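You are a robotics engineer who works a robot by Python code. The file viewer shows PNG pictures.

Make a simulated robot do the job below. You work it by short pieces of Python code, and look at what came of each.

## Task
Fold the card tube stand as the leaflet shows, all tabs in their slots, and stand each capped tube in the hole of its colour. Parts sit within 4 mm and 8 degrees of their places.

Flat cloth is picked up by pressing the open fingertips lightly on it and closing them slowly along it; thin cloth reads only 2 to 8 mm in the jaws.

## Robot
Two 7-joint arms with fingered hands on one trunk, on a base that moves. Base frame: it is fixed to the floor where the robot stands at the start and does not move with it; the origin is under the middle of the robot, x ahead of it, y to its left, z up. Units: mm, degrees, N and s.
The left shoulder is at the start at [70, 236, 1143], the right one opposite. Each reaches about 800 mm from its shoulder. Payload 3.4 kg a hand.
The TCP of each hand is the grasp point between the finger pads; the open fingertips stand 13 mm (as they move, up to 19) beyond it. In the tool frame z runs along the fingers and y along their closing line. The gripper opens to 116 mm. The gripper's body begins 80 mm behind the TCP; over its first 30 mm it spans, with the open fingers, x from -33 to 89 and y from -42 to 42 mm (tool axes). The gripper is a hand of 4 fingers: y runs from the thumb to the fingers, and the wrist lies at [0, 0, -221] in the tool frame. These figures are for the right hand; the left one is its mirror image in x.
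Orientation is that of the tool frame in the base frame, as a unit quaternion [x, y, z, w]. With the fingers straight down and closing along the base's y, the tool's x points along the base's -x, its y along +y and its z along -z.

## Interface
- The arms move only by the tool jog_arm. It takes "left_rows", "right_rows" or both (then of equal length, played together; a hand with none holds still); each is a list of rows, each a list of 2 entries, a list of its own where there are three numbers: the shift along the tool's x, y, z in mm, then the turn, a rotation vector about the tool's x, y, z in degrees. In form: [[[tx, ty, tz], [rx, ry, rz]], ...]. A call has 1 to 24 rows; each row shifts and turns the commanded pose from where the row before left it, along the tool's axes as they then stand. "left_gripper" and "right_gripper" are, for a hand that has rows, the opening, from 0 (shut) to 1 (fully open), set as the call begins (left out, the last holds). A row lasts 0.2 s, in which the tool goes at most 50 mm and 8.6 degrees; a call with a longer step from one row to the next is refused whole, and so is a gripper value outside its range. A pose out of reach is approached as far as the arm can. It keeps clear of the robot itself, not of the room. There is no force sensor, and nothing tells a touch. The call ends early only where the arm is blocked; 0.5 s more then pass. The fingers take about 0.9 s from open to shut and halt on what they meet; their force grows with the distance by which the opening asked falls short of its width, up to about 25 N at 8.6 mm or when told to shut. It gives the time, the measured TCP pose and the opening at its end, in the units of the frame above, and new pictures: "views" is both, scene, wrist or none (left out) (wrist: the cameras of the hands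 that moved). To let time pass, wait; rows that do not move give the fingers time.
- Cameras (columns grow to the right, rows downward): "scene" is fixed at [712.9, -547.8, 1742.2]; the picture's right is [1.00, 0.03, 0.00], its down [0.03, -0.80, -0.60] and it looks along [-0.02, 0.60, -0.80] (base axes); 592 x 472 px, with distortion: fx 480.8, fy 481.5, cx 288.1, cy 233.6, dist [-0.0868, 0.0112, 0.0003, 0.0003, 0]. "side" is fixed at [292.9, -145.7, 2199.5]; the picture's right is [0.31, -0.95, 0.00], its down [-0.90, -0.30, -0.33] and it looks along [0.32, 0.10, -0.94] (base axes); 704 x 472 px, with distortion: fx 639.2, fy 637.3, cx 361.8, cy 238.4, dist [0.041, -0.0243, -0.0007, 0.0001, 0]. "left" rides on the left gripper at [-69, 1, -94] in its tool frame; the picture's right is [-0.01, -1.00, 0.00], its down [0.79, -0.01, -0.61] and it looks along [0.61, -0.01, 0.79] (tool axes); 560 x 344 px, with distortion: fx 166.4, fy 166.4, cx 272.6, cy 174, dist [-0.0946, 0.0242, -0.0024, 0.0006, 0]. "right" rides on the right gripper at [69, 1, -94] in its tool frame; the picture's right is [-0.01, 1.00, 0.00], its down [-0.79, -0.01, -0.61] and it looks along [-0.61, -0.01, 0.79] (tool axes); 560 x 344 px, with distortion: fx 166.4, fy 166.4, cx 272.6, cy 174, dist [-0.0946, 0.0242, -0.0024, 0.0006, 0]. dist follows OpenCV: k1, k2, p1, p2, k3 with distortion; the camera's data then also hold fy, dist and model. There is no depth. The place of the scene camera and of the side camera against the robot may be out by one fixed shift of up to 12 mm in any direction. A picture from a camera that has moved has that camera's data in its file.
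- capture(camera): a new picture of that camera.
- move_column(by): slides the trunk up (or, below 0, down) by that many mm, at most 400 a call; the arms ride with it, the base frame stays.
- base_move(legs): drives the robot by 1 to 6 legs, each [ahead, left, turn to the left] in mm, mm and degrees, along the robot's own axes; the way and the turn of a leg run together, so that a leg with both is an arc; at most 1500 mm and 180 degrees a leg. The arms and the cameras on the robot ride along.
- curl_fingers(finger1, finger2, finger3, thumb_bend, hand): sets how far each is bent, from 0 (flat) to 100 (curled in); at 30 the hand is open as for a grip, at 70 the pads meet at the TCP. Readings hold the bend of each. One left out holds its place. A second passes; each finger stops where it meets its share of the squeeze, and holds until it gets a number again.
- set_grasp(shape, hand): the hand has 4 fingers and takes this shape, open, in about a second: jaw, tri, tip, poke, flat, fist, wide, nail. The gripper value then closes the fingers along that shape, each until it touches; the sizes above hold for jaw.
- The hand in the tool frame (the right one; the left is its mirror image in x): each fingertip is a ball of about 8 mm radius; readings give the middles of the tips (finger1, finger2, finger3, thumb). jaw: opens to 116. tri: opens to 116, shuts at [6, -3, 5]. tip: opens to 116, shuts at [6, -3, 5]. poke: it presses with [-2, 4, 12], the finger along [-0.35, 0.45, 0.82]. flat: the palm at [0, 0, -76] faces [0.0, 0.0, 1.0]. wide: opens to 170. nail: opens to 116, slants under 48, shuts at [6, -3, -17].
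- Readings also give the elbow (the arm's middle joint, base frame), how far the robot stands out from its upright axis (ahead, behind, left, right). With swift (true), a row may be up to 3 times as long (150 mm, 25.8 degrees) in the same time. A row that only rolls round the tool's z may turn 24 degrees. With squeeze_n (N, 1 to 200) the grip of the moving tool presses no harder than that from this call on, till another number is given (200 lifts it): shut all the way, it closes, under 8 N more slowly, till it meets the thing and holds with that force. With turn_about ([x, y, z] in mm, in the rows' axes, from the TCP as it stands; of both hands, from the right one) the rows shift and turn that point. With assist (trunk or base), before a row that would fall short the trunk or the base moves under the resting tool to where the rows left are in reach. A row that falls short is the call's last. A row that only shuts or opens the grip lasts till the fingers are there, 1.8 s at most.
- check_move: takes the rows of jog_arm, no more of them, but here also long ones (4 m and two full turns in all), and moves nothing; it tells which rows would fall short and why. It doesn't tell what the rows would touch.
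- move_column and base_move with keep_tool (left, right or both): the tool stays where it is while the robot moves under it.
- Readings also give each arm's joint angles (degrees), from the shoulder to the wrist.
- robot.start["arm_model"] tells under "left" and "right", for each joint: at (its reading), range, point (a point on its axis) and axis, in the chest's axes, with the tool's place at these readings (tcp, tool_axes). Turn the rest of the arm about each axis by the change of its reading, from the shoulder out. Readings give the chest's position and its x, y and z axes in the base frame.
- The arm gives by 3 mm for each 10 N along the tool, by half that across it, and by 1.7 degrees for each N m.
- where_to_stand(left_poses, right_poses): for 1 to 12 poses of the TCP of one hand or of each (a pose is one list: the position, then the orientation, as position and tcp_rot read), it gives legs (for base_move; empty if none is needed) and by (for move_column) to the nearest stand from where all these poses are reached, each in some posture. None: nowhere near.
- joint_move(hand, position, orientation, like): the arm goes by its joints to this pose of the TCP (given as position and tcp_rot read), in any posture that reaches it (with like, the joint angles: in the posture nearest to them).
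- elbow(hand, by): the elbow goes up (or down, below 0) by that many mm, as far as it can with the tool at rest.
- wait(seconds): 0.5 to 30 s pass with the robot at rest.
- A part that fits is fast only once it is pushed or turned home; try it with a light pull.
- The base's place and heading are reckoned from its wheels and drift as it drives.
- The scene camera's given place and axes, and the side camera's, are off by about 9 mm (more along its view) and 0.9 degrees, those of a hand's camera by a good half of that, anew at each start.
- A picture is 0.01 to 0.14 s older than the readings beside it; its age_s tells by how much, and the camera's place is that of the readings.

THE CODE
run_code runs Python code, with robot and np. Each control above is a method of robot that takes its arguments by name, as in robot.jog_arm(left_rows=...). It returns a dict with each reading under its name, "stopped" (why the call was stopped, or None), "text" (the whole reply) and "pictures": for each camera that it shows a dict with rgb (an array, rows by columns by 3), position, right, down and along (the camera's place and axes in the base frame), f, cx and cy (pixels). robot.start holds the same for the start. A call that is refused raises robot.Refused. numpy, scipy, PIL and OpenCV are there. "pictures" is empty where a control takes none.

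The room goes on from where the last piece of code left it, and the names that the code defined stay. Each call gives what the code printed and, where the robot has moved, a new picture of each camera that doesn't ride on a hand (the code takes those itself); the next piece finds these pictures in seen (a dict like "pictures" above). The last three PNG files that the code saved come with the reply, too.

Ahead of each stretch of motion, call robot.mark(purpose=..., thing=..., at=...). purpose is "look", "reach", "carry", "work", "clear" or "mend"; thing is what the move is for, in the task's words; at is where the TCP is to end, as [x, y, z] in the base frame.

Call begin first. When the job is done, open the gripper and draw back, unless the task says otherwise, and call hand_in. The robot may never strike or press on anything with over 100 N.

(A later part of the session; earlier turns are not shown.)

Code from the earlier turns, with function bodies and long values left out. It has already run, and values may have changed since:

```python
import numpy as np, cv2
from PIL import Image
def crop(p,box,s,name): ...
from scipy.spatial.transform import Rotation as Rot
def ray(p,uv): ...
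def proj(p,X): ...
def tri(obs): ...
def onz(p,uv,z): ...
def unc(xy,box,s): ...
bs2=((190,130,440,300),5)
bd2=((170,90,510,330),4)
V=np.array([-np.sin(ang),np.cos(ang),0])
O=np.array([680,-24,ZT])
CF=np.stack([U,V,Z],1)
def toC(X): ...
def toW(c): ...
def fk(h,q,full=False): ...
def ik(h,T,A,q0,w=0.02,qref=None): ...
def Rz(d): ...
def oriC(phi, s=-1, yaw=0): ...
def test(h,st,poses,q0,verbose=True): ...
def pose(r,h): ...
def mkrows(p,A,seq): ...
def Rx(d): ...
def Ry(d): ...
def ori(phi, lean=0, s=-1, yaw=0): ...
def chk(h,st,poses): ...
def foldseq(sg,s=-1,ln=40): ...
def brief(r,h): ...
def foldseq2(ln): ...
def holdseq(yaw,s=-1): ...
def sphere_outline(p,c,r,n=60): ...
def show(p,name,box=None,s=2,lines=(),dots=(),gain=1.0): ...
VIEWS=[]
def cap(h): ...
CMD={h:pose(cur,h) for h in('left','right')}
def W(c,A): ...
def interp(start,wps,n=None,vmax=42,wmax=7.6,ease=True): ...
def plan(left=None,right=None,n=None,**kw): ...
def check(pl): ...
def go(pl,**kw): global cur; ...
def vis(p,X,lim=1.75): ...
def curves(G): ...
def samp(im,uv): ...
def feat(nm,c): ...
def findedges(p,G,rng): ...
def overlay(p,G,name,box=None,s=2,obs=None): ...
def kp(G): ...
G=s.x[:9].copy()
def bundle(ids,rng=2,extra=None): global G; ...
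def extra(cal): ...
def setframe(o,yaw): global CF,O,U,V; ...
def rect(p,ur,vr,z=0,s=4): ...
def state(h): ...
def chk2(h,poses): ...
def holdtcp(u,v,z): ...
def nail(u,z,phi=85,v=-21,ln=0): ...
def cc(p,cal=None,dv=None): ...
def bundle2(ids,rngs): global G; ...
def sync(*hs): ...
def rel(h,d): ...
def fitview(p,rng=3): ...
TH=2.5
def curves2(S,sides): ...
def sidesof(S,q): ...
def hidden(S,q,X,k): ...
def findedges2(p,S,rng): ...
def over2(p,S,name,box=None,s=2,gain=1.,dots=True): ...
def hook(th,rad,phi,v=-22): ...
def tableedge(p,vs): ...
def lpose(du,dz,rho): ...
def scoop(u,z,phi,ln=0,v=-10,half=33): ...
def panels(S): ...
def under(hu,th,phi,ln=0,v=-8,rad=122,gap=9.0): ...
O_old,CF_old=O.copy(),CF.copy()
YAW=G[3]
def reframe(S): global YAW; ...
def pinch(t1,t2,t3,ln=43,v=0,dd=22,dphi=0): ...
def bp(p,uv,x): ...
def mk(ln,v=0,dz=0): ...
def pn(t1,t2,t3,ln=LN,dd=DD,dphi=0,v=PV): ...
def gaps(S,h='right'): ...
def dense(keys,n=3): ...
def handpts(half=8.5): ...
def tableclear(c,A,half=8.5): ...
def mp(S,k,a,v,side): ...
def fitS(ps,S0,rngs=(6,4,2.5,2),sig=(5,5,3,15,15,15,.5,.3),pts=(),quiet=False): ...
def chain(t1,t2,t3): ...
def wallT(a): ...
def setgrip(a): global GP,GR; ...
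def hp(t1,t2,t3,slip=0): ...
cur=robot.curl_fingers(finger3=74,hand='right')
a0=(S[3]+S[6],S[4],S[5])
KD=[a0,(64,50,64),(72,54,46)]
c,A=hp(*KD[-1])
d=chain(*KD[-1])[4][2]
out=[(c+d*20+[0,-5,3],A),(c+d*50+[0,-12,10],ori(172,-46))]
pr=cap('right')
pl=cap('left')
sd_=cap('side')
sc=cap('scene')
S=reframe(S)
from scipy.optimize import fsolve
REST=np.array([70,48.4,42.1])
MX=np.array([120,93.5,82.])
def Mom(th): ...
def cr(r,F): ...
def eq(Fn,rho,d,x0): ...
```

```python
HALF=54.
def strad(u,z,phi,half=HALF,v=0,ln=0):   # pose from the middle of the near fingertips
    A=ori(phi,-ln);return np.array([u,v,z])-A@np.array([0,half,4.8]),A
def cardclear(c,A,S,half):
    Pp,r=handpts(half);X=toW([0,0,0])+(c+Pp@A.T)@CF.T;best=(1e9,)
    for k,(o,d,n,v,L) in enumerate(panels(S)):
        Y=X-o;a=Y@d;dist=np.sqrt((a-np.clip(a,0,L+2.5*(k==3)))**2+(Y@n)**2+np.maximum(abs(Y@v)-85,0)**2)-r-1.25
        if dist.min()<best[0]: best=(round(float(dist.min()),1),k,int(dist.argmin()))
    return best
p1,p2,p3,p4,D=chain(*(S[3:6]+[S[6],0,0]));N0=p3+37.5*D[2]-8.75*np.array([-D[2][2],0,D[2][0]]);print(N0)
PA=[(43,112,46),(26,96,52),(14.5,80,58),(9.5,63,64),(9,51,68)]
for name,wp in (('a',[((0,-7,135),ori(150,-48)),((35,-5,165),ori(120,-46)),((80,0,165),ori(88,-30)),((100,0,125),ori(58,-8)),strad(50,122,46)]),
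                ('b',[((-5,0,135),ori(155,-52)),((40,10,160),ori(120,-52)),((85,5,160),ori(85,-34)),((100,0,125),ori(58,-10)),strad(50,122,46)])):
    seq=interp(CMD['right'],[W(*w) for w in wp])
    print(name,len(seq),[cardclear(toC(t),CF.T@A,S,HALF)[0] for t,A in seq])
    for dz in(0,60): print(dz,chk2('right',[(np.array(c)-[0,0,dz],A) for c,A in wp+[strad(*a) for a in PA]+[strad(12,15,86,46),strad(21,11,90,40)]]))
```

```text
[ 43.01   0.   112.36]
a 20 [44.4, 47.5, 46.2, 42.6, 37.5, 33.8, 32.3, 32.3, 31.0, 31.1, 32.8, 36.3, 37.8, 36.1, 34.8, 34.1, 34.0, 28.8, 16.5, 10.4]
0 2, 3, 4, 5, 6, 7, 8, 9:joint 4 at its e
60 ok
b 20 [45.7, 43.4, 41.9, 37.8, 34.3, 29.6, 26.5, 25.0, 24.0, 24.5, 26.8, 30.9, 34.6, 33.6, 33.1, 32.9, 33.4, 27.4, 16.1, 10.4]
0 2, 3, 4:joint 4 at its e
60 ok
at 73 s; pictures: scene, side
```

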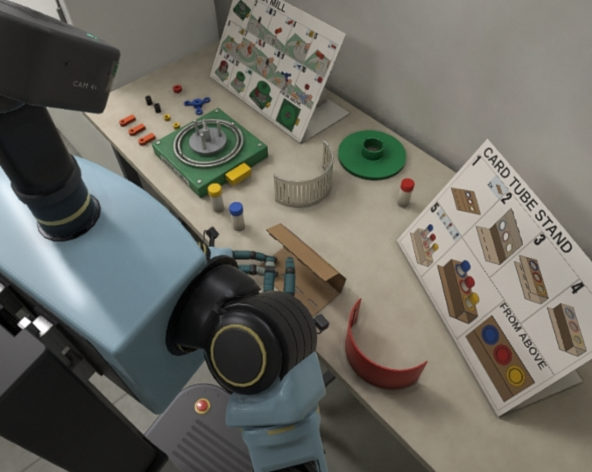

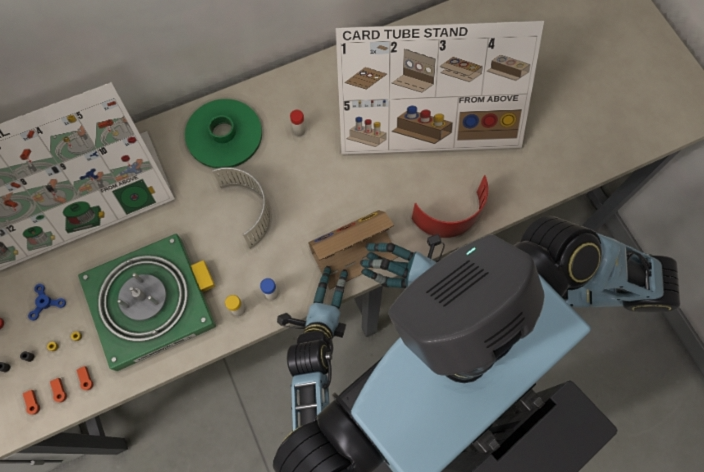

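```python
def arcclear(c,A,half):
    Pp,r=handpts(half);X=c+Pp@A.T
    pts_=np.array([toC(onz(cc(VIEWS[2]),unc(q,*bd2),O[2]-TH)) for q in((968,515),(1000,555),(1050,582),(1100,590),(1170,575),(1220,520))])
    pts_=np.vstack([np.linspace(a,b,6) for a,b in zip(pts_[:-1],pts_[1:])])
    dh=np.linalg.norm(X[:,None,:2]-pts_[None,:,:2],axis=2).min(1);return round(float((np.hypot(dh,np.maximum(X[:,2]-95,0))-r).min()))
WPS={'c':[((5,5,140),ori(150,-62)),((60,5,160),ori(100,-60)),((95,0,150),ori(62,-35)),((98,0,115),ori(52,-8)),strad(50,122,46)],
     'd':[((5,10,135),ori(150,-58)),((60,15,158),ori(100,-52)),((98,5,145),ori(62,-28)),((96,0,110),ori(50,-5)),strad(50,122,46)]}
for name,wp in WPS.items():
    seq=interp(CMD['right'],[W(*w) for w in wp])
    print(name,len(seq),[cardclear(toC(t),CF.T@A,S,HALF)[0] for t,A in seq],[arcclear(toC(t),CF.T@A,HALF) for t,A in seq])
    print(chk2('right',wp+[strad(*a) for a in PA]+[strad(12,15,86,46),strad(21,11,90,40)]))
print([(cardclear(*strad(*a),S,HALF),tableclear(*strad(*a),HALF),arcclear(*strad(*a),HALF)) for a in PA])
```

```text
c 23 [44.1, 34.8, 26.8, 21.0, 19.3, 19.5, 20.8, 23.3, 24.5, 24.5, 26.7, 28.0, 29.9, 32.6, 36.2, 40.6, 45.7, 43.1, 38.4, 34.2, 30.4, 17.5, 10.4] [38, 37, 36, 38, 38, 38, 39, 39, 41, 42, 44, 48, 54, 61, 68, 76, 85, 93, 101, 109, 118, 118, 118]
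ok
d 22 [43.8, 34.6, 26.3, 20.1, 19.3, 20.0, 22.2, 25.8, 24.1, 24.1, 26.2, 26.8, 28.2, 30.5, 33.9, 38.2, 43.6, 39.2, 34.4, 30.0, 20.0, 10.4] [39, 40, 41, 43, 44, 46, 48, 51, 54, 58, 62, 66, 71, 77, 84, 92, 100, 106, 112, 117, 120, 118]
ok
[((-1.4, 3, 2), (np.float64(28.8), 1), 109), ((0.5, 1, 3), (np.float64(21.4), 1), 94), ((-2.8, 3, 6), (np.float64(14.6), 1), 83), ((-2.6, 3, 4), (np.float64(7.5), 1), 75), ((5.1, 1, 3), (np.float64(2.4), 1), 71)]
at 73 s; pictures: scene, side
```

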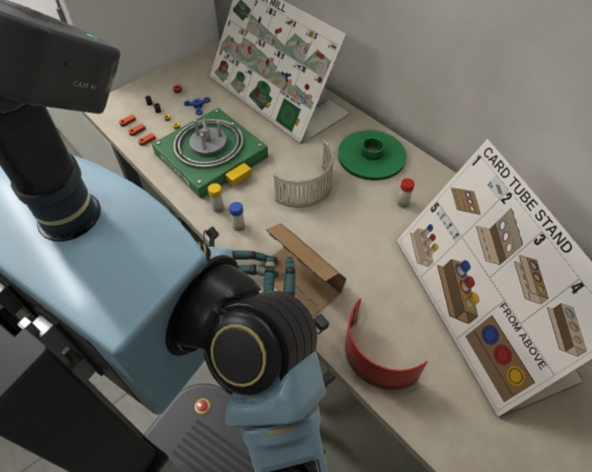

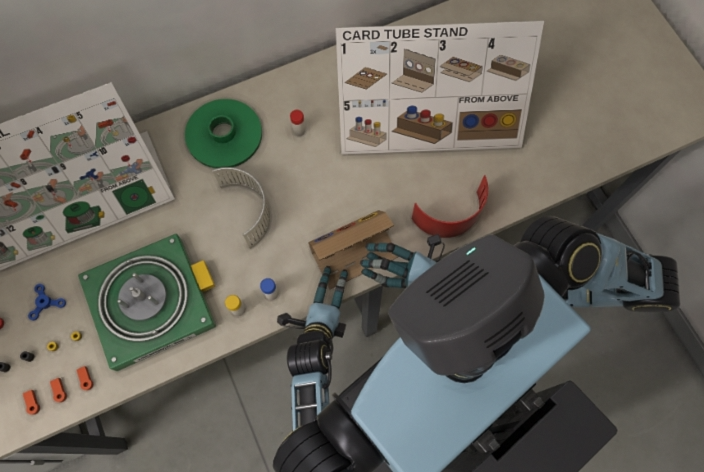

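```python
wp=WPS['c'][:-1]+[strad(47,119,46)]
robot.mark(purpose='reach',thing='card: front wall, from outside',at=toW(wp[-1][0]).tolist())
go(plan(right=[W(*w) for w in wp]),right_gripper=92/116);print(cur['right_fingertips'])
pr=cap('right');pl=cap('left');sd_=cap('side');sc=cap('scene')
S=fitS([pr,pl,sd_,sc],S,rngs=(8,6,4,2.5,2),sig=(4,3,2,5,5,5,2,.5));gaps(S)
over2(pr,S,'a.png',gain=1.3);
```

```text
right tcpC [89.53  1.69 86.61] meas-cmd(C) [0.35 1.69 1.67] rot(tool) [-0.15 -0.11  0.09] open 91.1 q [ 58.  17. -66.  59. -87. 112.  56.]
   tipsC [[46.9, -17.4, 121.4], [47.3, 21.1, 120.8], [124.1, 21.0, 45.6], [125.8, -16.4, 45.9]] bend [38.0, 39.0, 38.0, 39.0]
[[19.2, 54.8, 4.7], [-19.3, 54.2, 4.9], [-19.4, -53.3, 5.4], [18.0, -54.4, 3.9]]
S [-0.05 -0.15  0.01 70.73 47.64 43.16 -0.22  0.96] sd [0.21 0.18 0.08 0.3  0.38 0.33 0.17 0.33] rms 0.65 [174, 179, 152, 64]
   right true-reading (C) [-0.91  0.03  0.22]
   left true-reading (C) [-0.18 -0.11 -1.71]
   hinges/tip (C) [[89.9, -0.1, -0.6], [104.0, -0.1, 39.0], [75.6, -0.1, 91.9], [37.7, -0.1, 104.7]]
['panel3 along 36.7 normal -18.8', 'panel3 along 36.2 normal -18.4', 'panel2 along -3.6 normal -20.9', 'panel2 along -4.2 normal -22.5']
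at 78 s; pictures: scene, side, a.png
```

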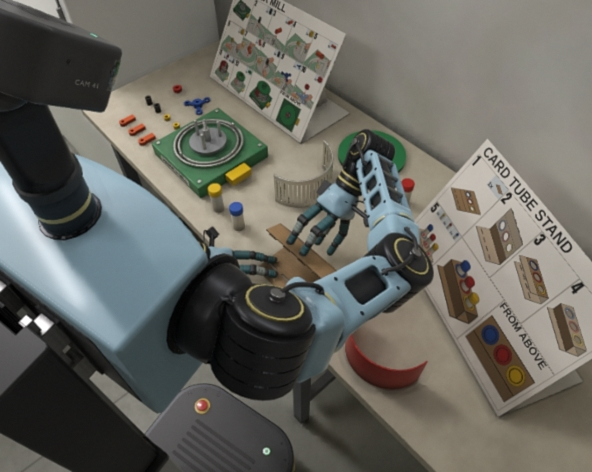

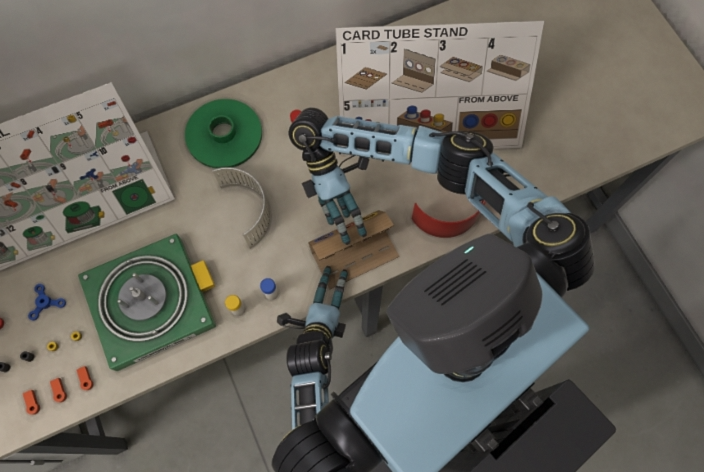

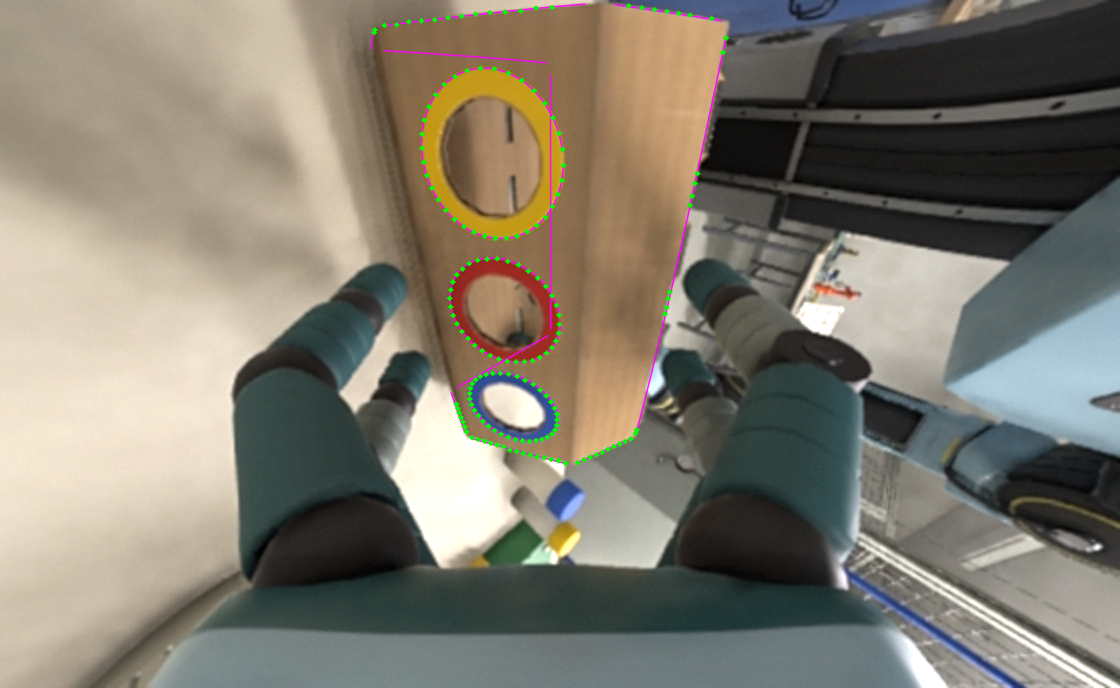

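```python
sync('right')
PA=[(44,112,46),(35,105,49),(27,96.5,52),(20,88,55),(15.5,80,58),(12,71,61),(10.5,63,64),(10,55,67)]
robot.mark(purpose='work',thing='card: fold the front wall down (step 4)',at=toW(strad(*PA[-1])[0]).tolist())
go(plan(right=[W(*strad(*a)) for a in PA],vmax=7,wmax=3));state('left');print(cur['right_fingertips'])
pr=cap('right');pl=cap('left');sd_=cap('side');sc=cap('scene')
S=fitS([pr,pl,sd_,sc],[0,0,0,81,74,57,0,.8],rngs=(14,10,8,6,4,2.5,2),sig=(4,3,2,10,10,10,2,.5));gaps(S)
over2(pr,S,'a.png',gain=1.2);over2(pl,S,'b.png',gain=1.3);
```

```text
right tcpC [62.34 -1.11 37.11] meas-cmd(C) [ 0.76 -1.11 -1.21] rot(tool) [-0.24 -0.03  0.03] open 92.0 q [ 56.  30. -77.  88. -97.  92.  70.]
   tipsC [[10.9, -20.5, 54.3], [9.5, 17.4, 54.8], [109.2, 18.3, 11.1], [110.8, -19.1, 12.1]] bend [38.0, 38.0, 38.0, 39.0]
left tcpC [-10.97  88.7  -38.89] meas-cmd(C) [-1.87 -0.94  4.2 ] rot(tool) [ 1.34 -0.3  -0.16] open 115.5 q [ -22.   20.  -31.  114. -157.   41.  -26.]
   tipsC [[-31.3, 130.2, -90.4], [-55.6, 100.7, -89.5], [15.1, 42.7, 5.1], [37.6, 71.9, 6.4]] bend [30.0, 30.0, 30.0, 31.0]
[[19.4, 54.0, 4.5], [-18.5, 55.5, 4.6], [-19.4, -53.3, 5.4], [18.0, -54.4, 3.9]]
S [ 0.7   0.16 -0.16 81.98 74.82 52.62  0.4   1.02] sd [0.27 0.15 0.09 0.33 0.36 0.29 0.2  0.33] rms 0.67 [152, 132, 148, 129]
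   right true-reading (C) [-0.87 -0.02  1.13]
   left true-reading (C) [ 1.3  -1.37 -1.11]
   hinges/tip (C) [[90.7, -0.1, 0.4], [96.3, -0.1, 42.0], [41.0, 0.0, 65.3], [6.3, 0.1, 45.4]]
['panel3 along 31.5 normal -5.4', 'panel3 along 32.5 normal -6.5', 'panel1 along 13.1 normal -16.9', 'panel1 along 14.2 normal -18.4']
at 81 s; pictures: scene, side, a.png, b.png
```

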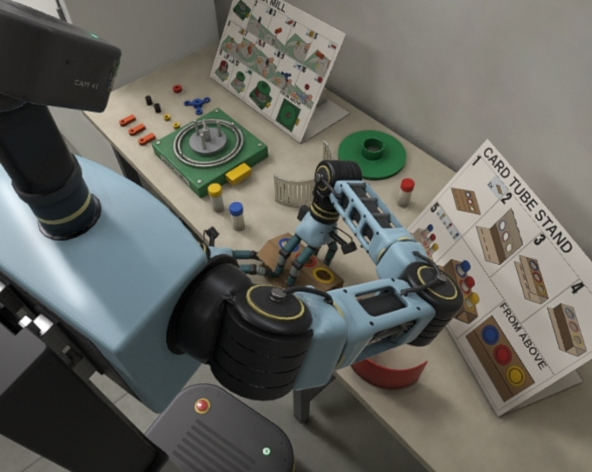

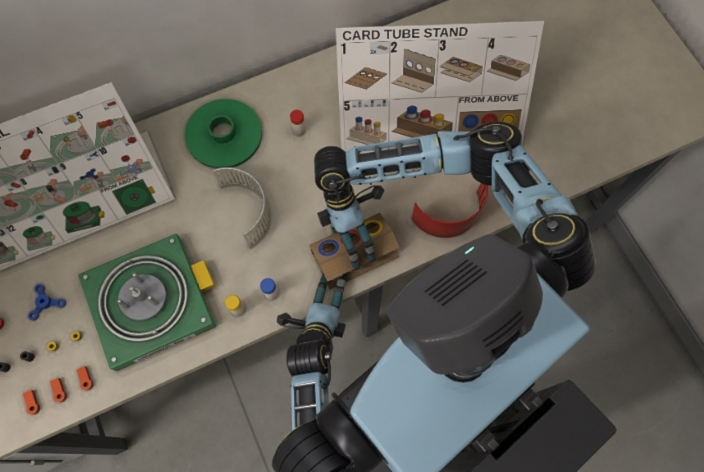

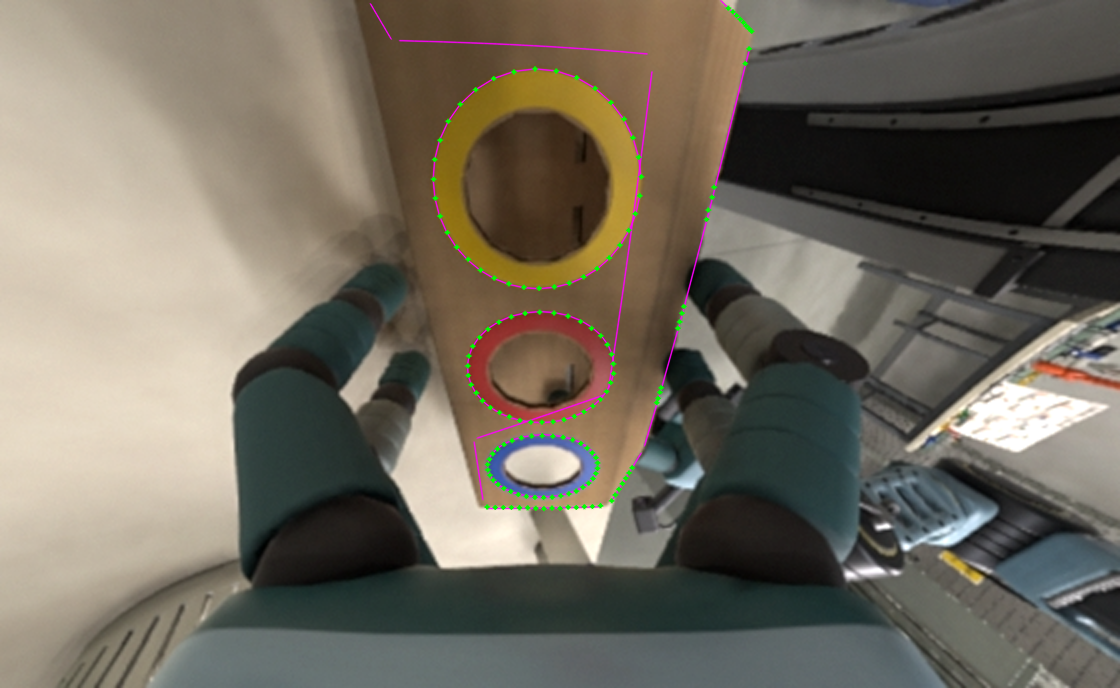

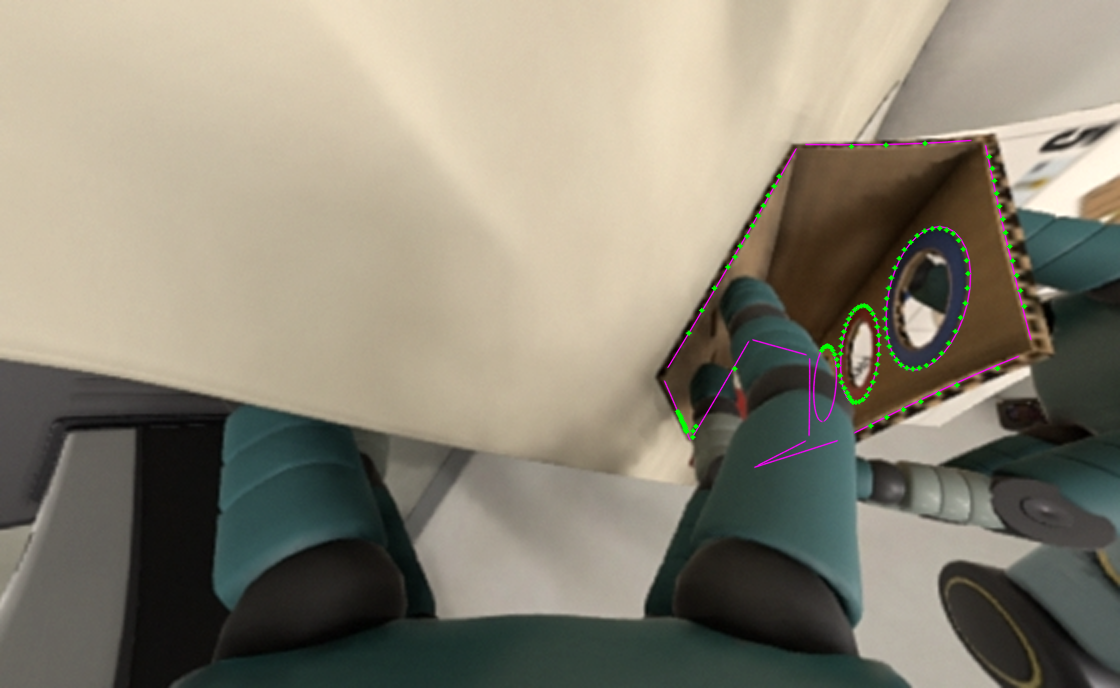

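```python
robot.mark(purpose='work',thing='card: hold the box between the fingers',at=CMD['right'][0].tolist())
cur=robot.curl_fingers(finger3=45,thumb_bend=45,hand='right');print(cur['right_bend'],cur['right_fingertips'])
cur=robot.curl_fingers(finger1=43,finger2=43,hand='right');print(cur['right_bend'],cur['right_fingertips'])
pr=cap('right');pl=cap('left');sd_=cap('side');sc=cap('scene')
S=fitS([pr,pl,sd_,sc],[.7,0,0,75,80,62,0,.8],rngs=(14,10,8,6,4,2.5,2),sig=(4,3,2,10,10,10,2,.5));gaps(S)
over2(pl,S,'b.png',(280,30,560,280),3,gain=1.3)
print('blue',toC(tri([(cc(VIEWS[2]),unc((391,779),*bd2)),(cc(VIEWS[3]),unc((230,383),*bs2))])[0]),'yellow',toC(tri([(cc(VIEWS[2]),unc((251,847),*bd2)),(cc(VIEWS[3]),unc((123,290),*bs2))])[0]),'red',toC(tri([(cc(VIEWS[2]),unc((507,103),*bd2)),(cc(VIEWS[3]),unc((1087,264),*bs2))])[0]))
print('frame vs old',YAW-G[3],(O-O_old)@CF_old)
```

```text
[38.0, 38.0, 44.0, 45.0] [[19.0, 53.6, 4.6], [-19.5, 54.1, 4.8], [-18.7, -44.3, 4.5], [18.2, -45.5, 3.9]]
[41.0, 41.0, 45.0, 41.0] [[19.5, 49.9, 4.0], [-19.1, 50.3, 5.2], [-18.3, -43.8, 6.3], [18.3, -44.2, 5.7]]
S [-0.09  0.34 -0.6  82.94 72.03 64.35  0.53  0.82] sd [0.25 0.15 0.09 0.29 0.35 0.26 0.2  0.33] rms 0.61 [158, 127, 155, 128]
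   right true-reading (C) [-1.38  0.25  1.21]
   left true-reading (C) [ 1.02 -0.44 -0.63]
   hinges/tip (C) [[89.9, -0.6, 0.4], [94.7, -0.6, 42.1], [40.1, -0.1, 67.0], [9.4, 0.2, 41.4]]
['panel3 along 27.5 normal -7.6', 'panel3 along 29.0 normal -7.5', 'panel1 along 17.3 normal -7.5', 'panel1 along 17.8 normal -8.3']
blue [ 46.91 200.02  71.94] yellow [ 46.19 277.94  71.3 ] red [378.96 -17.23  72.83]
frame vs old 1.2408719103896146 [-0.18 -0.05  0.  ]
at 84 s; pictures: scene, side, b.png
```

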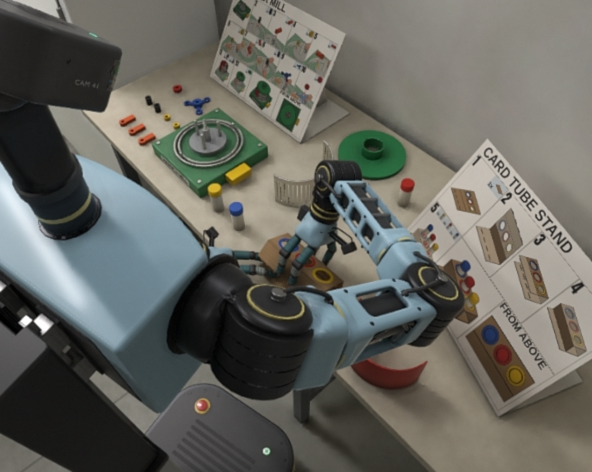

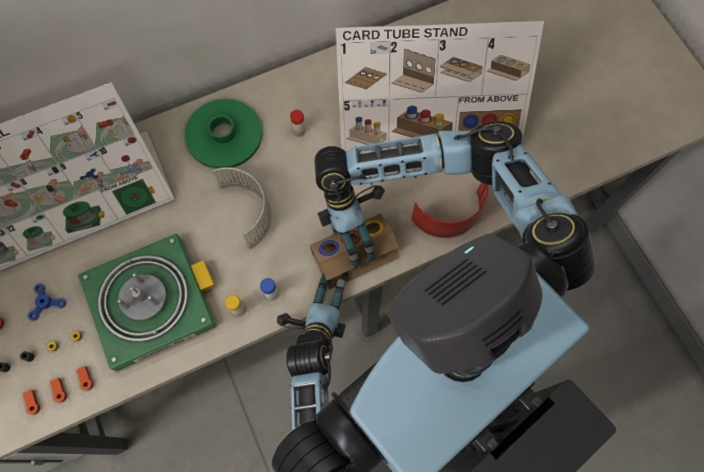

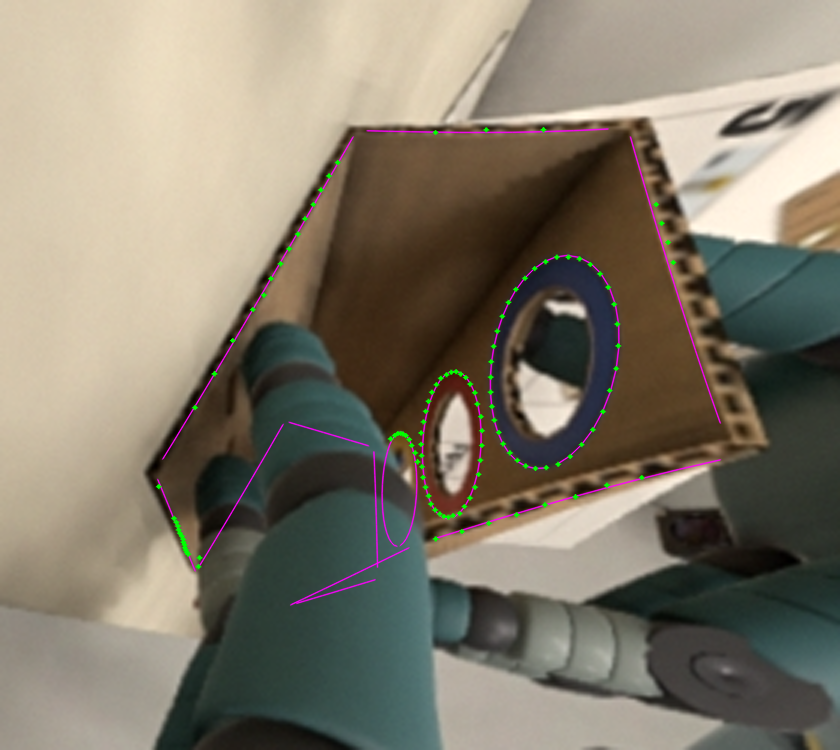

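```python
S=reframe(S)
def rotfar(dphi,shift=(0,0,0)):
    t,A=CMD['right'];f=np.mean(cur['right_fingertips'][2:],0);f[0]=0;piv=t+A@f
    R=Rot.from_rotvec(-V*np.radians(dphi)).as_matrix();return piv+CF@np.array(shift,float)+R@(t-piv),R@A
def phiof(A): z=-(CF.T@A[:,2]);return np.degrees(np.arctan2(z[2],z[0]))
print(phiof(CMD['right'][1]),phiof(rotfar(13)[1]))
Ls=[rel('left',d) for d in((0,0,4),(-1,1,8),(-8,7,9),(-19,16,9),(-31,25,10),(-41,32,14),(-47,36,21),(-50,38,28),(-51,39,31),(-51,39,31),(-51,39,31),(-51,39,31))]
Rs=[rotfar(a) for a in(0,0,0,0,0,1,3,5.5,8,10.5,12.3,13)]
print(robot.check_move(left_rows=mkrows(*CMD['left'],Ls),right_rows=mkrows(*CMD['right'],Rs))['text'][:300])
robot.mark(purpose='work',thing='card: fold the front wall down (step 4), left hand out of its way',at=Rs[-1][0].tolist())
go({'left':Ls,'right':Rs});print(cur['right_fingertips'])
pr=cap('right');pl=cap('left');sd_=cap('side');sc=cap('scene')
S=fitS([pr,pl,sd_,sc],[0,0,0,88,82,66,0,.8],rngs=(14,10,8,6,4,2.5,2),sig=(5,3,2,10,10,10,2,.5));gaps(S)
over2(pl,S,'b.png',(230,30,560,280),3,gain=1.3);over2(pr,S,'a.png',gain=1.2);
```

```text
67.00111600283881 80.00111600283881
every row is in reach
left fingertips at the last pose, as now bent (base frame): [[505.0, 28.0, 789.0], [507.0, -10.0, 789.0], [600.0, -5.0, 883.0], [598.0, 33.0, 883.0]]
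right fingertips at the last pose, as now bent (base frame): [[699.0, -54.0, 886.0], [674.0, -26.0, 885.0], [742.0, 36.0, 868.0]
left tcpC [-62.07 127.1  -14.69] meas-cmd(C) [-1.13 -1.1  -2.6 ] rot(tool) [ 0.07 -0.13 -0.12] open 115.8 q [ -33.   31.  -25.  127. -154.   41.  -25.]
   tipsC [[-83.7, 169.1, -65.3], [-107.7, 139.4, -64.3], [-34.8, 80.8, 28.2], [-10.9, 111.4, 28.1]] bend [30.0, 30.0, 30.0, 30.0]
right tcpC [57.19 -1.9  28.71] meas-cmd(C) [-0.34 -2.2  -0.44] rot(tool) [-0.12 -0.03  0.05] open 76.2 q [  56.   34.  -82.  101. -109.   86.   80.]
   tipsC [[8.3, -21.1, 33.5], [7.6, 16.8, 32.4], [99.7, 17.7, 17.4], [98.8, -17.6, 16.2]] bend [42.0, 42.0, 45.0, 46.0]
[[18.8, 49.1, 3.9], [-19.2, 49.3, 5.0], [-19.2, -44.0, 3.6], [16.1, -43.0, 5.1]]
S [-1.05  2.65  0.01 88.31 82.46 62.91  0.42  0.72] sd [0.31 0.16 0.1  0.41 0.49 0.52 0.22 0.34] rms 0.56 [139, 63, 128, 126]
   right true-reading (C) [-0.24 -0.16  1.16]
   left true-reading (C) [ 0.94 -0.84 -0.49]
   hinges/tip (C) [[88.9, 2.7, 0.1], [89.9, 2.7, 42.1], [30.6, 2.7, 51.3], [7.1, 2.6, 18.9]]
['panel3 along 27.4 normal -7.6', 'panel3 along 28.8 normal -7.5', 'panel1 along 17.5 normal -10.4', 'panel1 along 16.2 normal -9.5']
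at 87 s; pictures: scene, side, b.png, a.png
```

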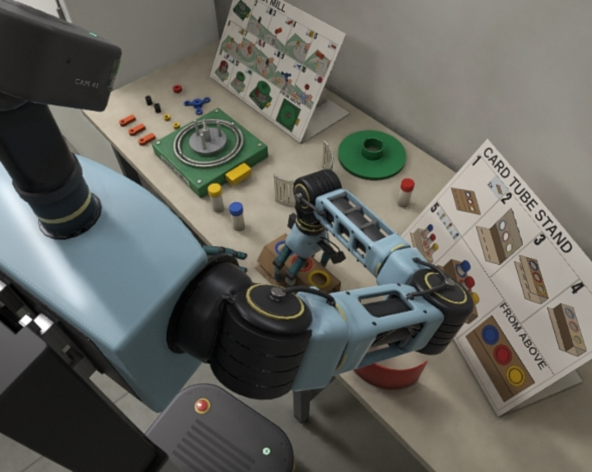

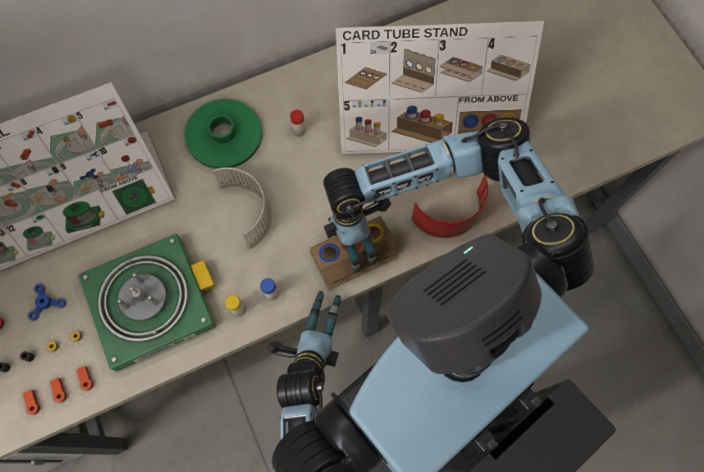

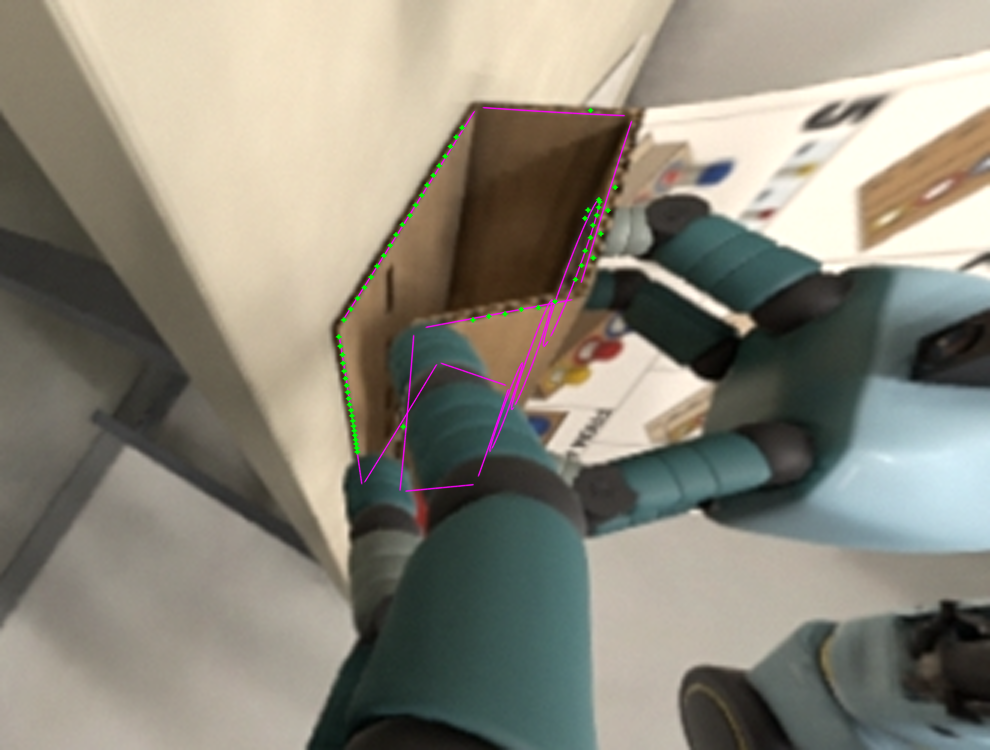

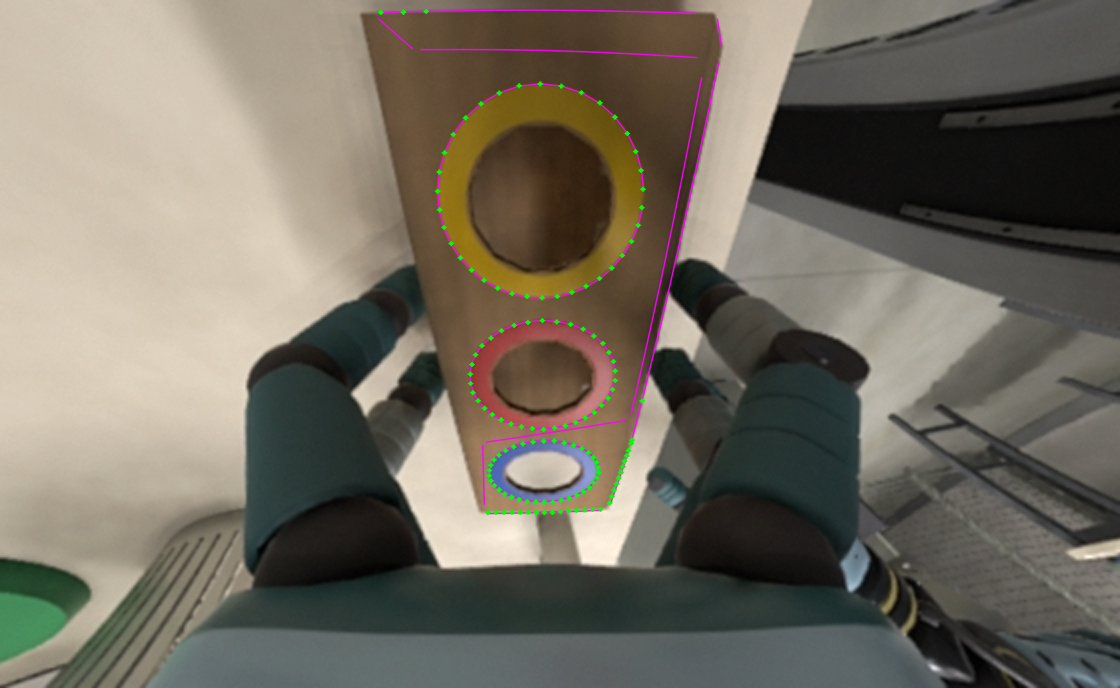

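```python
S=reframe(S);sync('left')
cur=robot.curl_fingers(finger1=50,finger2=50,hand='right');print(cur['right_bend'],cur['right_fingertips']);state('right')
def look(S0,sig=(5,3,2,10,10,10,2,.5),rngs=(12,8,6,4,2.5,2)):
    global pr,pl,sd_,sc
    pr=cap('right');pl=cap('left');sd_=cap('side');sc=cap('scene')
    S=fitS([pr,pl,sd_,sc],S0,rngs=rngs,sig=sig);gaps(S)
    o,d,n,v,L=panels(S)[0];o3,d3,n3,v3,L3=panels(S)[3];tip=o3+d3*(L3+2.5)-o
    print('tab tip on base: u %.1f, above base top %.1f'%(tip@d,tip@n-1.25));return S
S=look([0,0,0,84,84,78,0,.8])
over2(pl,S,'b.png',(320,50,460,210),6,gain=1.3,dots=False);
```

```text
[47.0, 47.0, 45.0, 46.0] [[18.8, 40.7, 5.3], [-19.4, 41.5, 4.5], [-18.8, -43.7, 5.1], [16.1, -43.0, 5.1]]
right tcpC [58.47 -4.76 28.31] meas-cmd(C) [-0.12 -2.4  -0.84] rot(tool) [-0.12 -0.03  0.05] open 69.5 q [  56.   34.  -82.  101. -109.   86.   80.]
   tipsC [[17.6, -23.9, 30.3], [16.6, 14.3, 31.1], [100.4, 14.4, 15.6], [100.0, -20.5, 15.8]] bend [47.0, 47.0, 45.0, 46.0]
S [-0.69 -0.15 -0.18 81.42 88.45 63.43  0.4   0.76] sd [0.2  0.16 0.09 0.33 0.33 0.37 0.18 0.31] rms 0.60 [167, 64, 149, 127]
   right true-reading (C) [-0.24 -0.24  0.9 ]
   left true-reading (C) [ 0.36 -1.15 -0.33]
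   hinges/tip (C) [[89.3, -0.4, 0.1], [95.3, -0.5, 41.7], [36.1, -0.3, 51.9], [12.5, -0.2, 19.6]]
['panel3 along 28.3 normal -2.1', 'panel3 along 28.3 normal -3.5', 'panel1 along 16.8 normal -8.8', 'panel1 along 17.0 normal -8.5']
tab tip on base: u 11.8, above base top 16.8
at 88 s; pictures: scene, side, b.png
```

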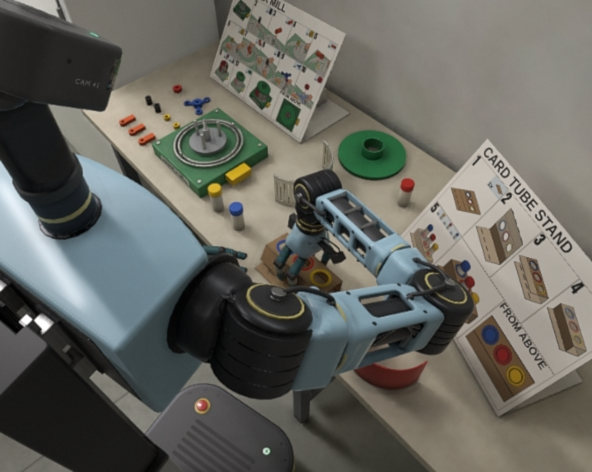

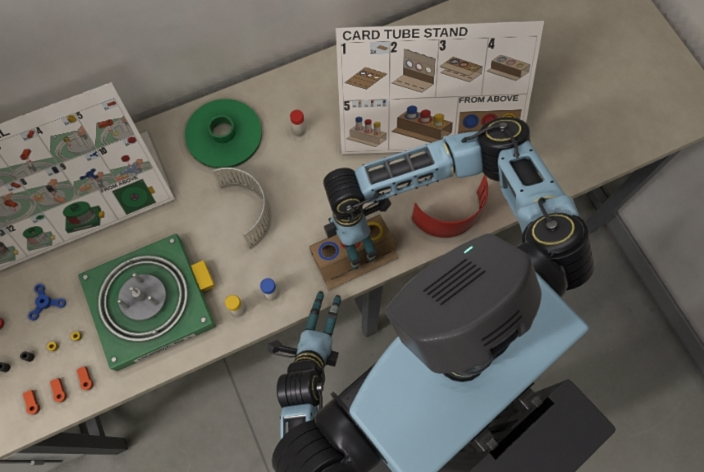

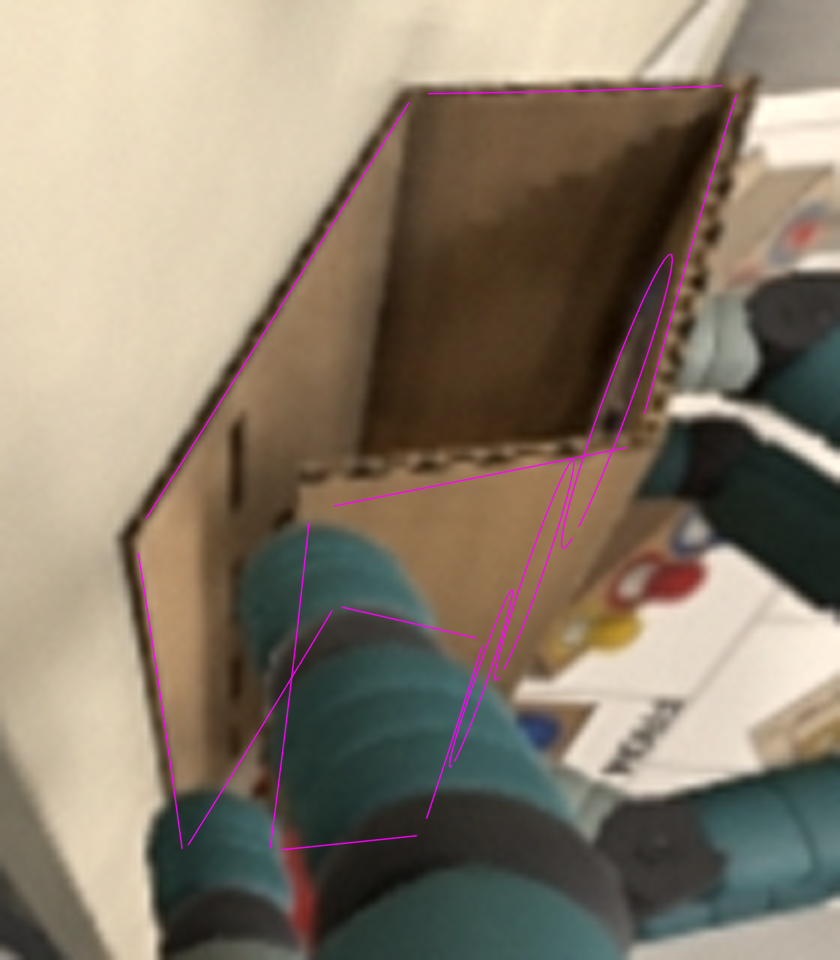

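```python
def tipinfo(S):
    o,d,n,v,L=panels(S)[0];o3,d3,n3,v3,L3=panels(S)[3];tip=o3+d3*(L3+2.5)-o
    print('tab tip on base: u %.1f, above base top %.1f'%(tip@d,tip@n-1.25))
b6=((320,50),6)
S=fitS([pr,pl,sd_,sc],[-.7,0,0,81.4,88.4,74,.4,.8],rngs=(2.5,2),sig=(3,3,2,5,5,10,1,.5),pts=[(pl,(3,40,85,-1),unc((300,483),*b6),.2)]);gaps(S);tipinfo(S)
over2(pl,S,'b.png',(320,50,460,210),6,gain=1.3,dots=True);
```

```text
S [-0.54 -0.24 -0.06 82.02 87.88 71.81  0.19  0.97] sd [0.19 0.15 0.09 0.3  0.32 0.57 0.17 0.3 ] rms 0.56 [150, 68, 149, 127]
   pt err [[0.1, 0.0]]
   right true-reading (C) [-0.31 -0.18  0.84]
   left true-reading (C) [ 1.37 -1.36 -0.39]
   hinges/tip (C) [[89.5, -0.3, 0.0], [95.2, -0.3, 41.6], [36.0, -0.3, 52.0], [17.2, -0.3, 16.7]]
['panel3 along 27.8 normal -6.0', 'panel3 along 27.5 normal -7.3', 'panel1 along 16.9 normal -8.7', 'panel1 along 17.0 normal -8.4']
tab tip on base: u 16.6, above base top 13.4
at 88 s; pictures: b.png
```

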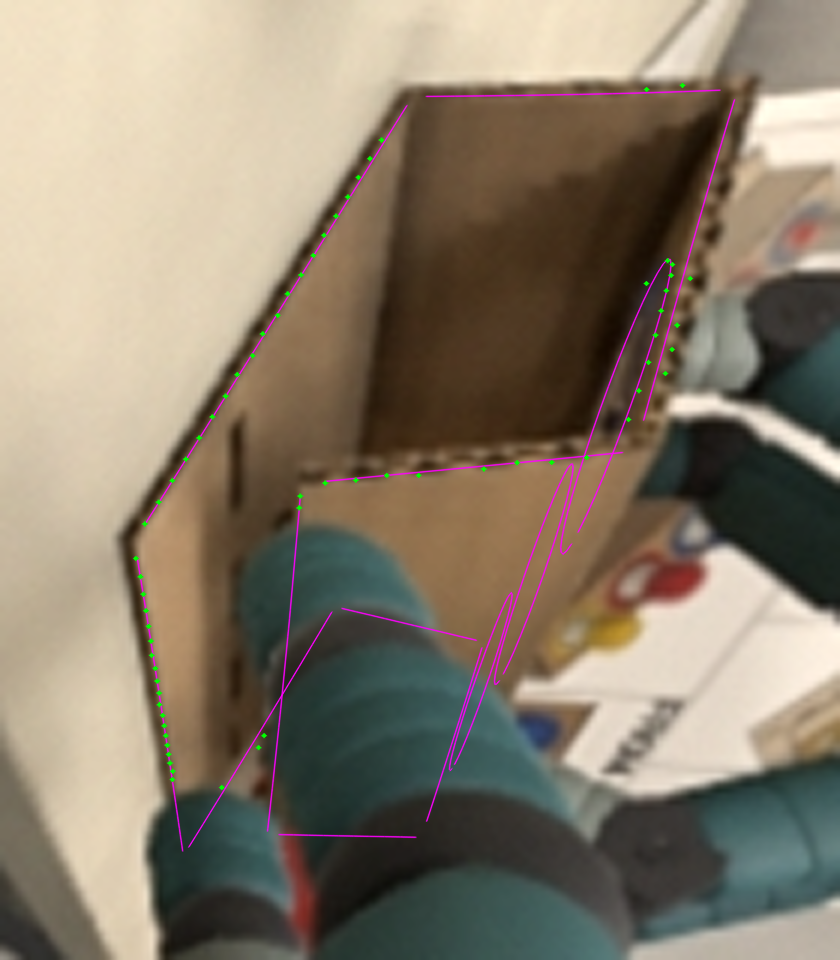

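```python
S=reframe(S)
cur=robot.curl_fingers(finger1=55,finger2=55,hand='right');print(cur['right_bend'],cur['right_fingertips'])
go({'right':[rotfar(a) for a in(1.5,3.5,5.5,6.5)]});print(cur['right_fingertips'])
S=look([0,0,0,82,97,82,0.2,.9],rngs=(8,6,4,2.5,2));
over2(pl,S,'b.png',(320,50,460,210),6,gain=1.3,dots=False);
```

```text
[52.0, 53.0, 45.0, 46.0] [[18.7, 34.6, 5.0], [-18.7, 33.0, 5.3], [-18.7, -45.2, 4.5], [16.1, -43.0, 5.1]]
right tcpC [57.87 -3.18 23.31] meas-cmd(C) [-0.13 -1.13 -0.94] rot(tool) [0.25 0.11 0.  ] open 60.5 q [  56.   35.  -84.  106. -117.   85.   86.]
   tipsC [[23.2, -22.3, 20.4], [24.4, 15.1, 19.8], [102.5, 16.0, 16.2], [99.4, -20.1, 16.5]] bend [52.0, 53.0, 45.0, 47.0]
[[18.7, 34.6, 5.0], [-18.7, 33.0, 5.3], [-18.7, -45.2, 4.5], [17.3, -41.7, 4.5]]
S [-2.5   0.82 -0.64 78.98 96.65 89.5   0.29  1.09] sd [0.21 0.17 0.1  0.33 0.33 2.31 0.18 0.31] rms 0.52 [151, 52, 120, 113]
   right true-reading (C) [-1.15  0.61  0.09]
   left true-reading (C) [ 0.43 -0.85 -0.09]
   hinges/tip (C) [[87.5, -0.2, 0.3], [95.3, -0.3, 41.6], [35.5, 0.4, 45.8], [32.3, 0.4, 6.0]]
['panel3 along 26.3 normal -9.9', 'panel3 along 26.9 normal -9.1', 'panel1 along 18.3 normal -11.7', 'panel1 along 18.2 normal -8.9']
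tab tip on base: u 34.6, above base top 2.2
at 90 s; pictures: scene, side, b.png
```

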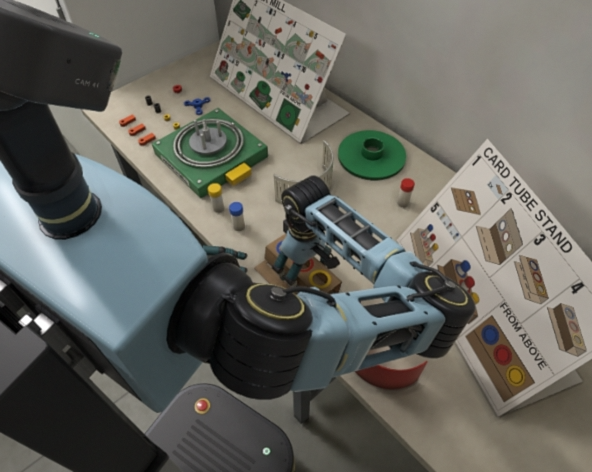

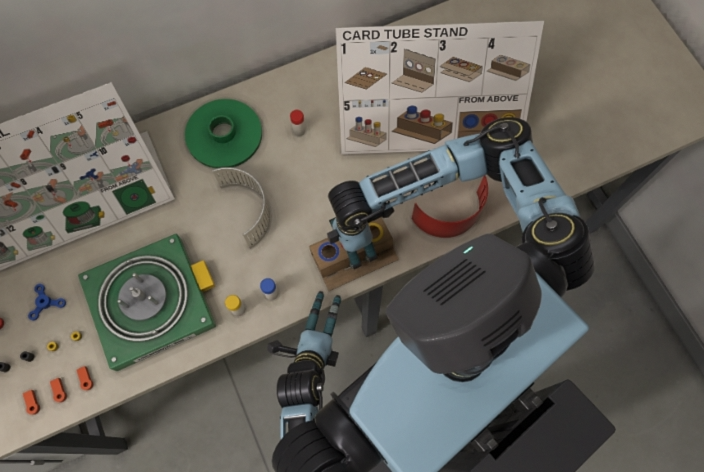

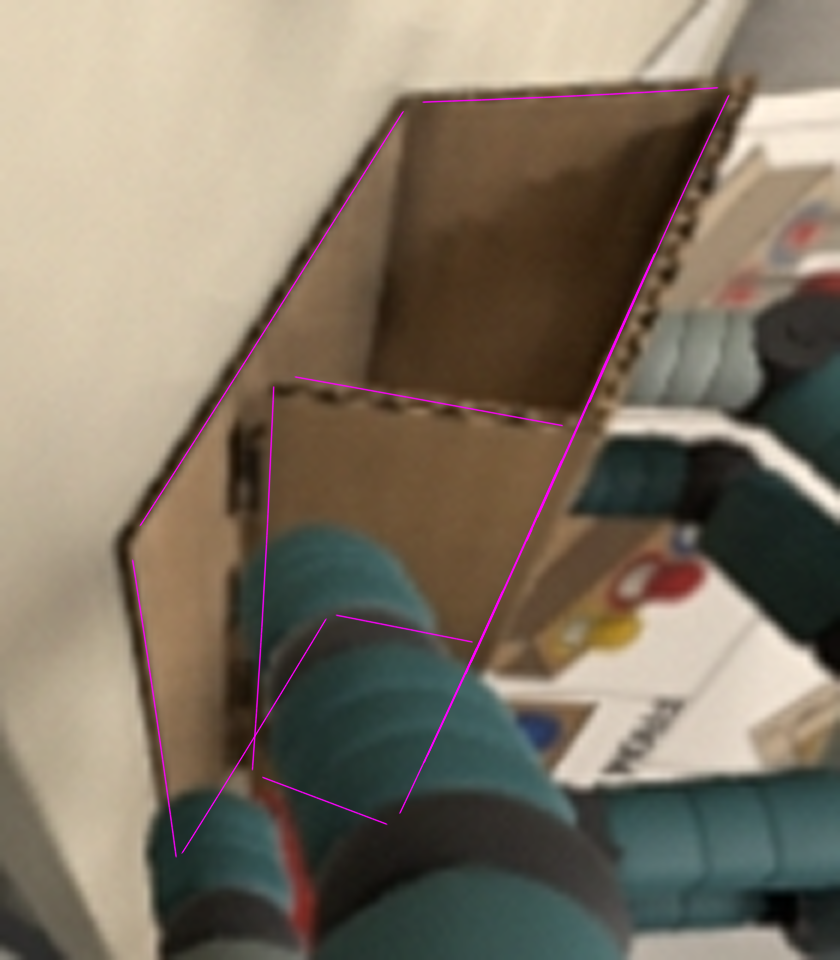

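```python
S=fitS([pr,pl,sd_,sc],[-2.5,.8,-.6,79,96.6,85,.3,1],rngs=(2.5,2),sig=(3,3,2,5,5,10,1,.5),pts=[(pl,(3,40,85,-1),unc((274,396),*b6),.2)]);gaps(S);tipinfo(S)
def tabview(p,S,name,box,s,gain=1.6):
    q=cc(p);L=[]
    for v0 in(63.5,21.5,-21.5,-63.5):
        L.append(proj(q,[mp(S,0,a,v0+b,1) for a,b in((27.3,-13),(27.3,13),(32.7,13),(32.7,-13),(27.3,-13))]))
        L.append(proj(q,[mp(S,3,a,v0+b,-1) for a,b in((40,-12),(42.5,-10),(42.5,10),(40,12))]))
    Image.fromarray(np.hstack([show(p,None,box,s,gain=gain),show(p,None,box,s,L,gain=gain)])).save(name)
tabview(pl,S,'b.png',(335,100,390,185),12)
```

```text
S [-2.68  0.83 -0.69 78.65 96.13 84.52  0.27  0.94] sd [0.21 0.17 0.1  0.32 0.32 0.66 0.18 0.31] rms 0.54 [154, 49, 120, 111]
   pt err [[-0.4, -0.1]]
   right true-reading (C) [-1.09  0.56  0.3 ]
   left true-reading (C) [-0.03 -0.37 -0.21]
   hinges/tip (C) [[87.3, -0.3, 0.1], [95.4, -0.4, 41.3], [35.6, 0.4, 46.5], [28.4, 0.5, 7.2]]
['panel3 along 27.9 normal -7.2', 'panel3 along 28.3 normal -6.3', 'panel1 along 18.6 normal -11.7', 'panel1 along 18.5 normal -9.0']
tab tip on base: u 30.6, above base top 3.6
at 90 s; pictures: b.png
```

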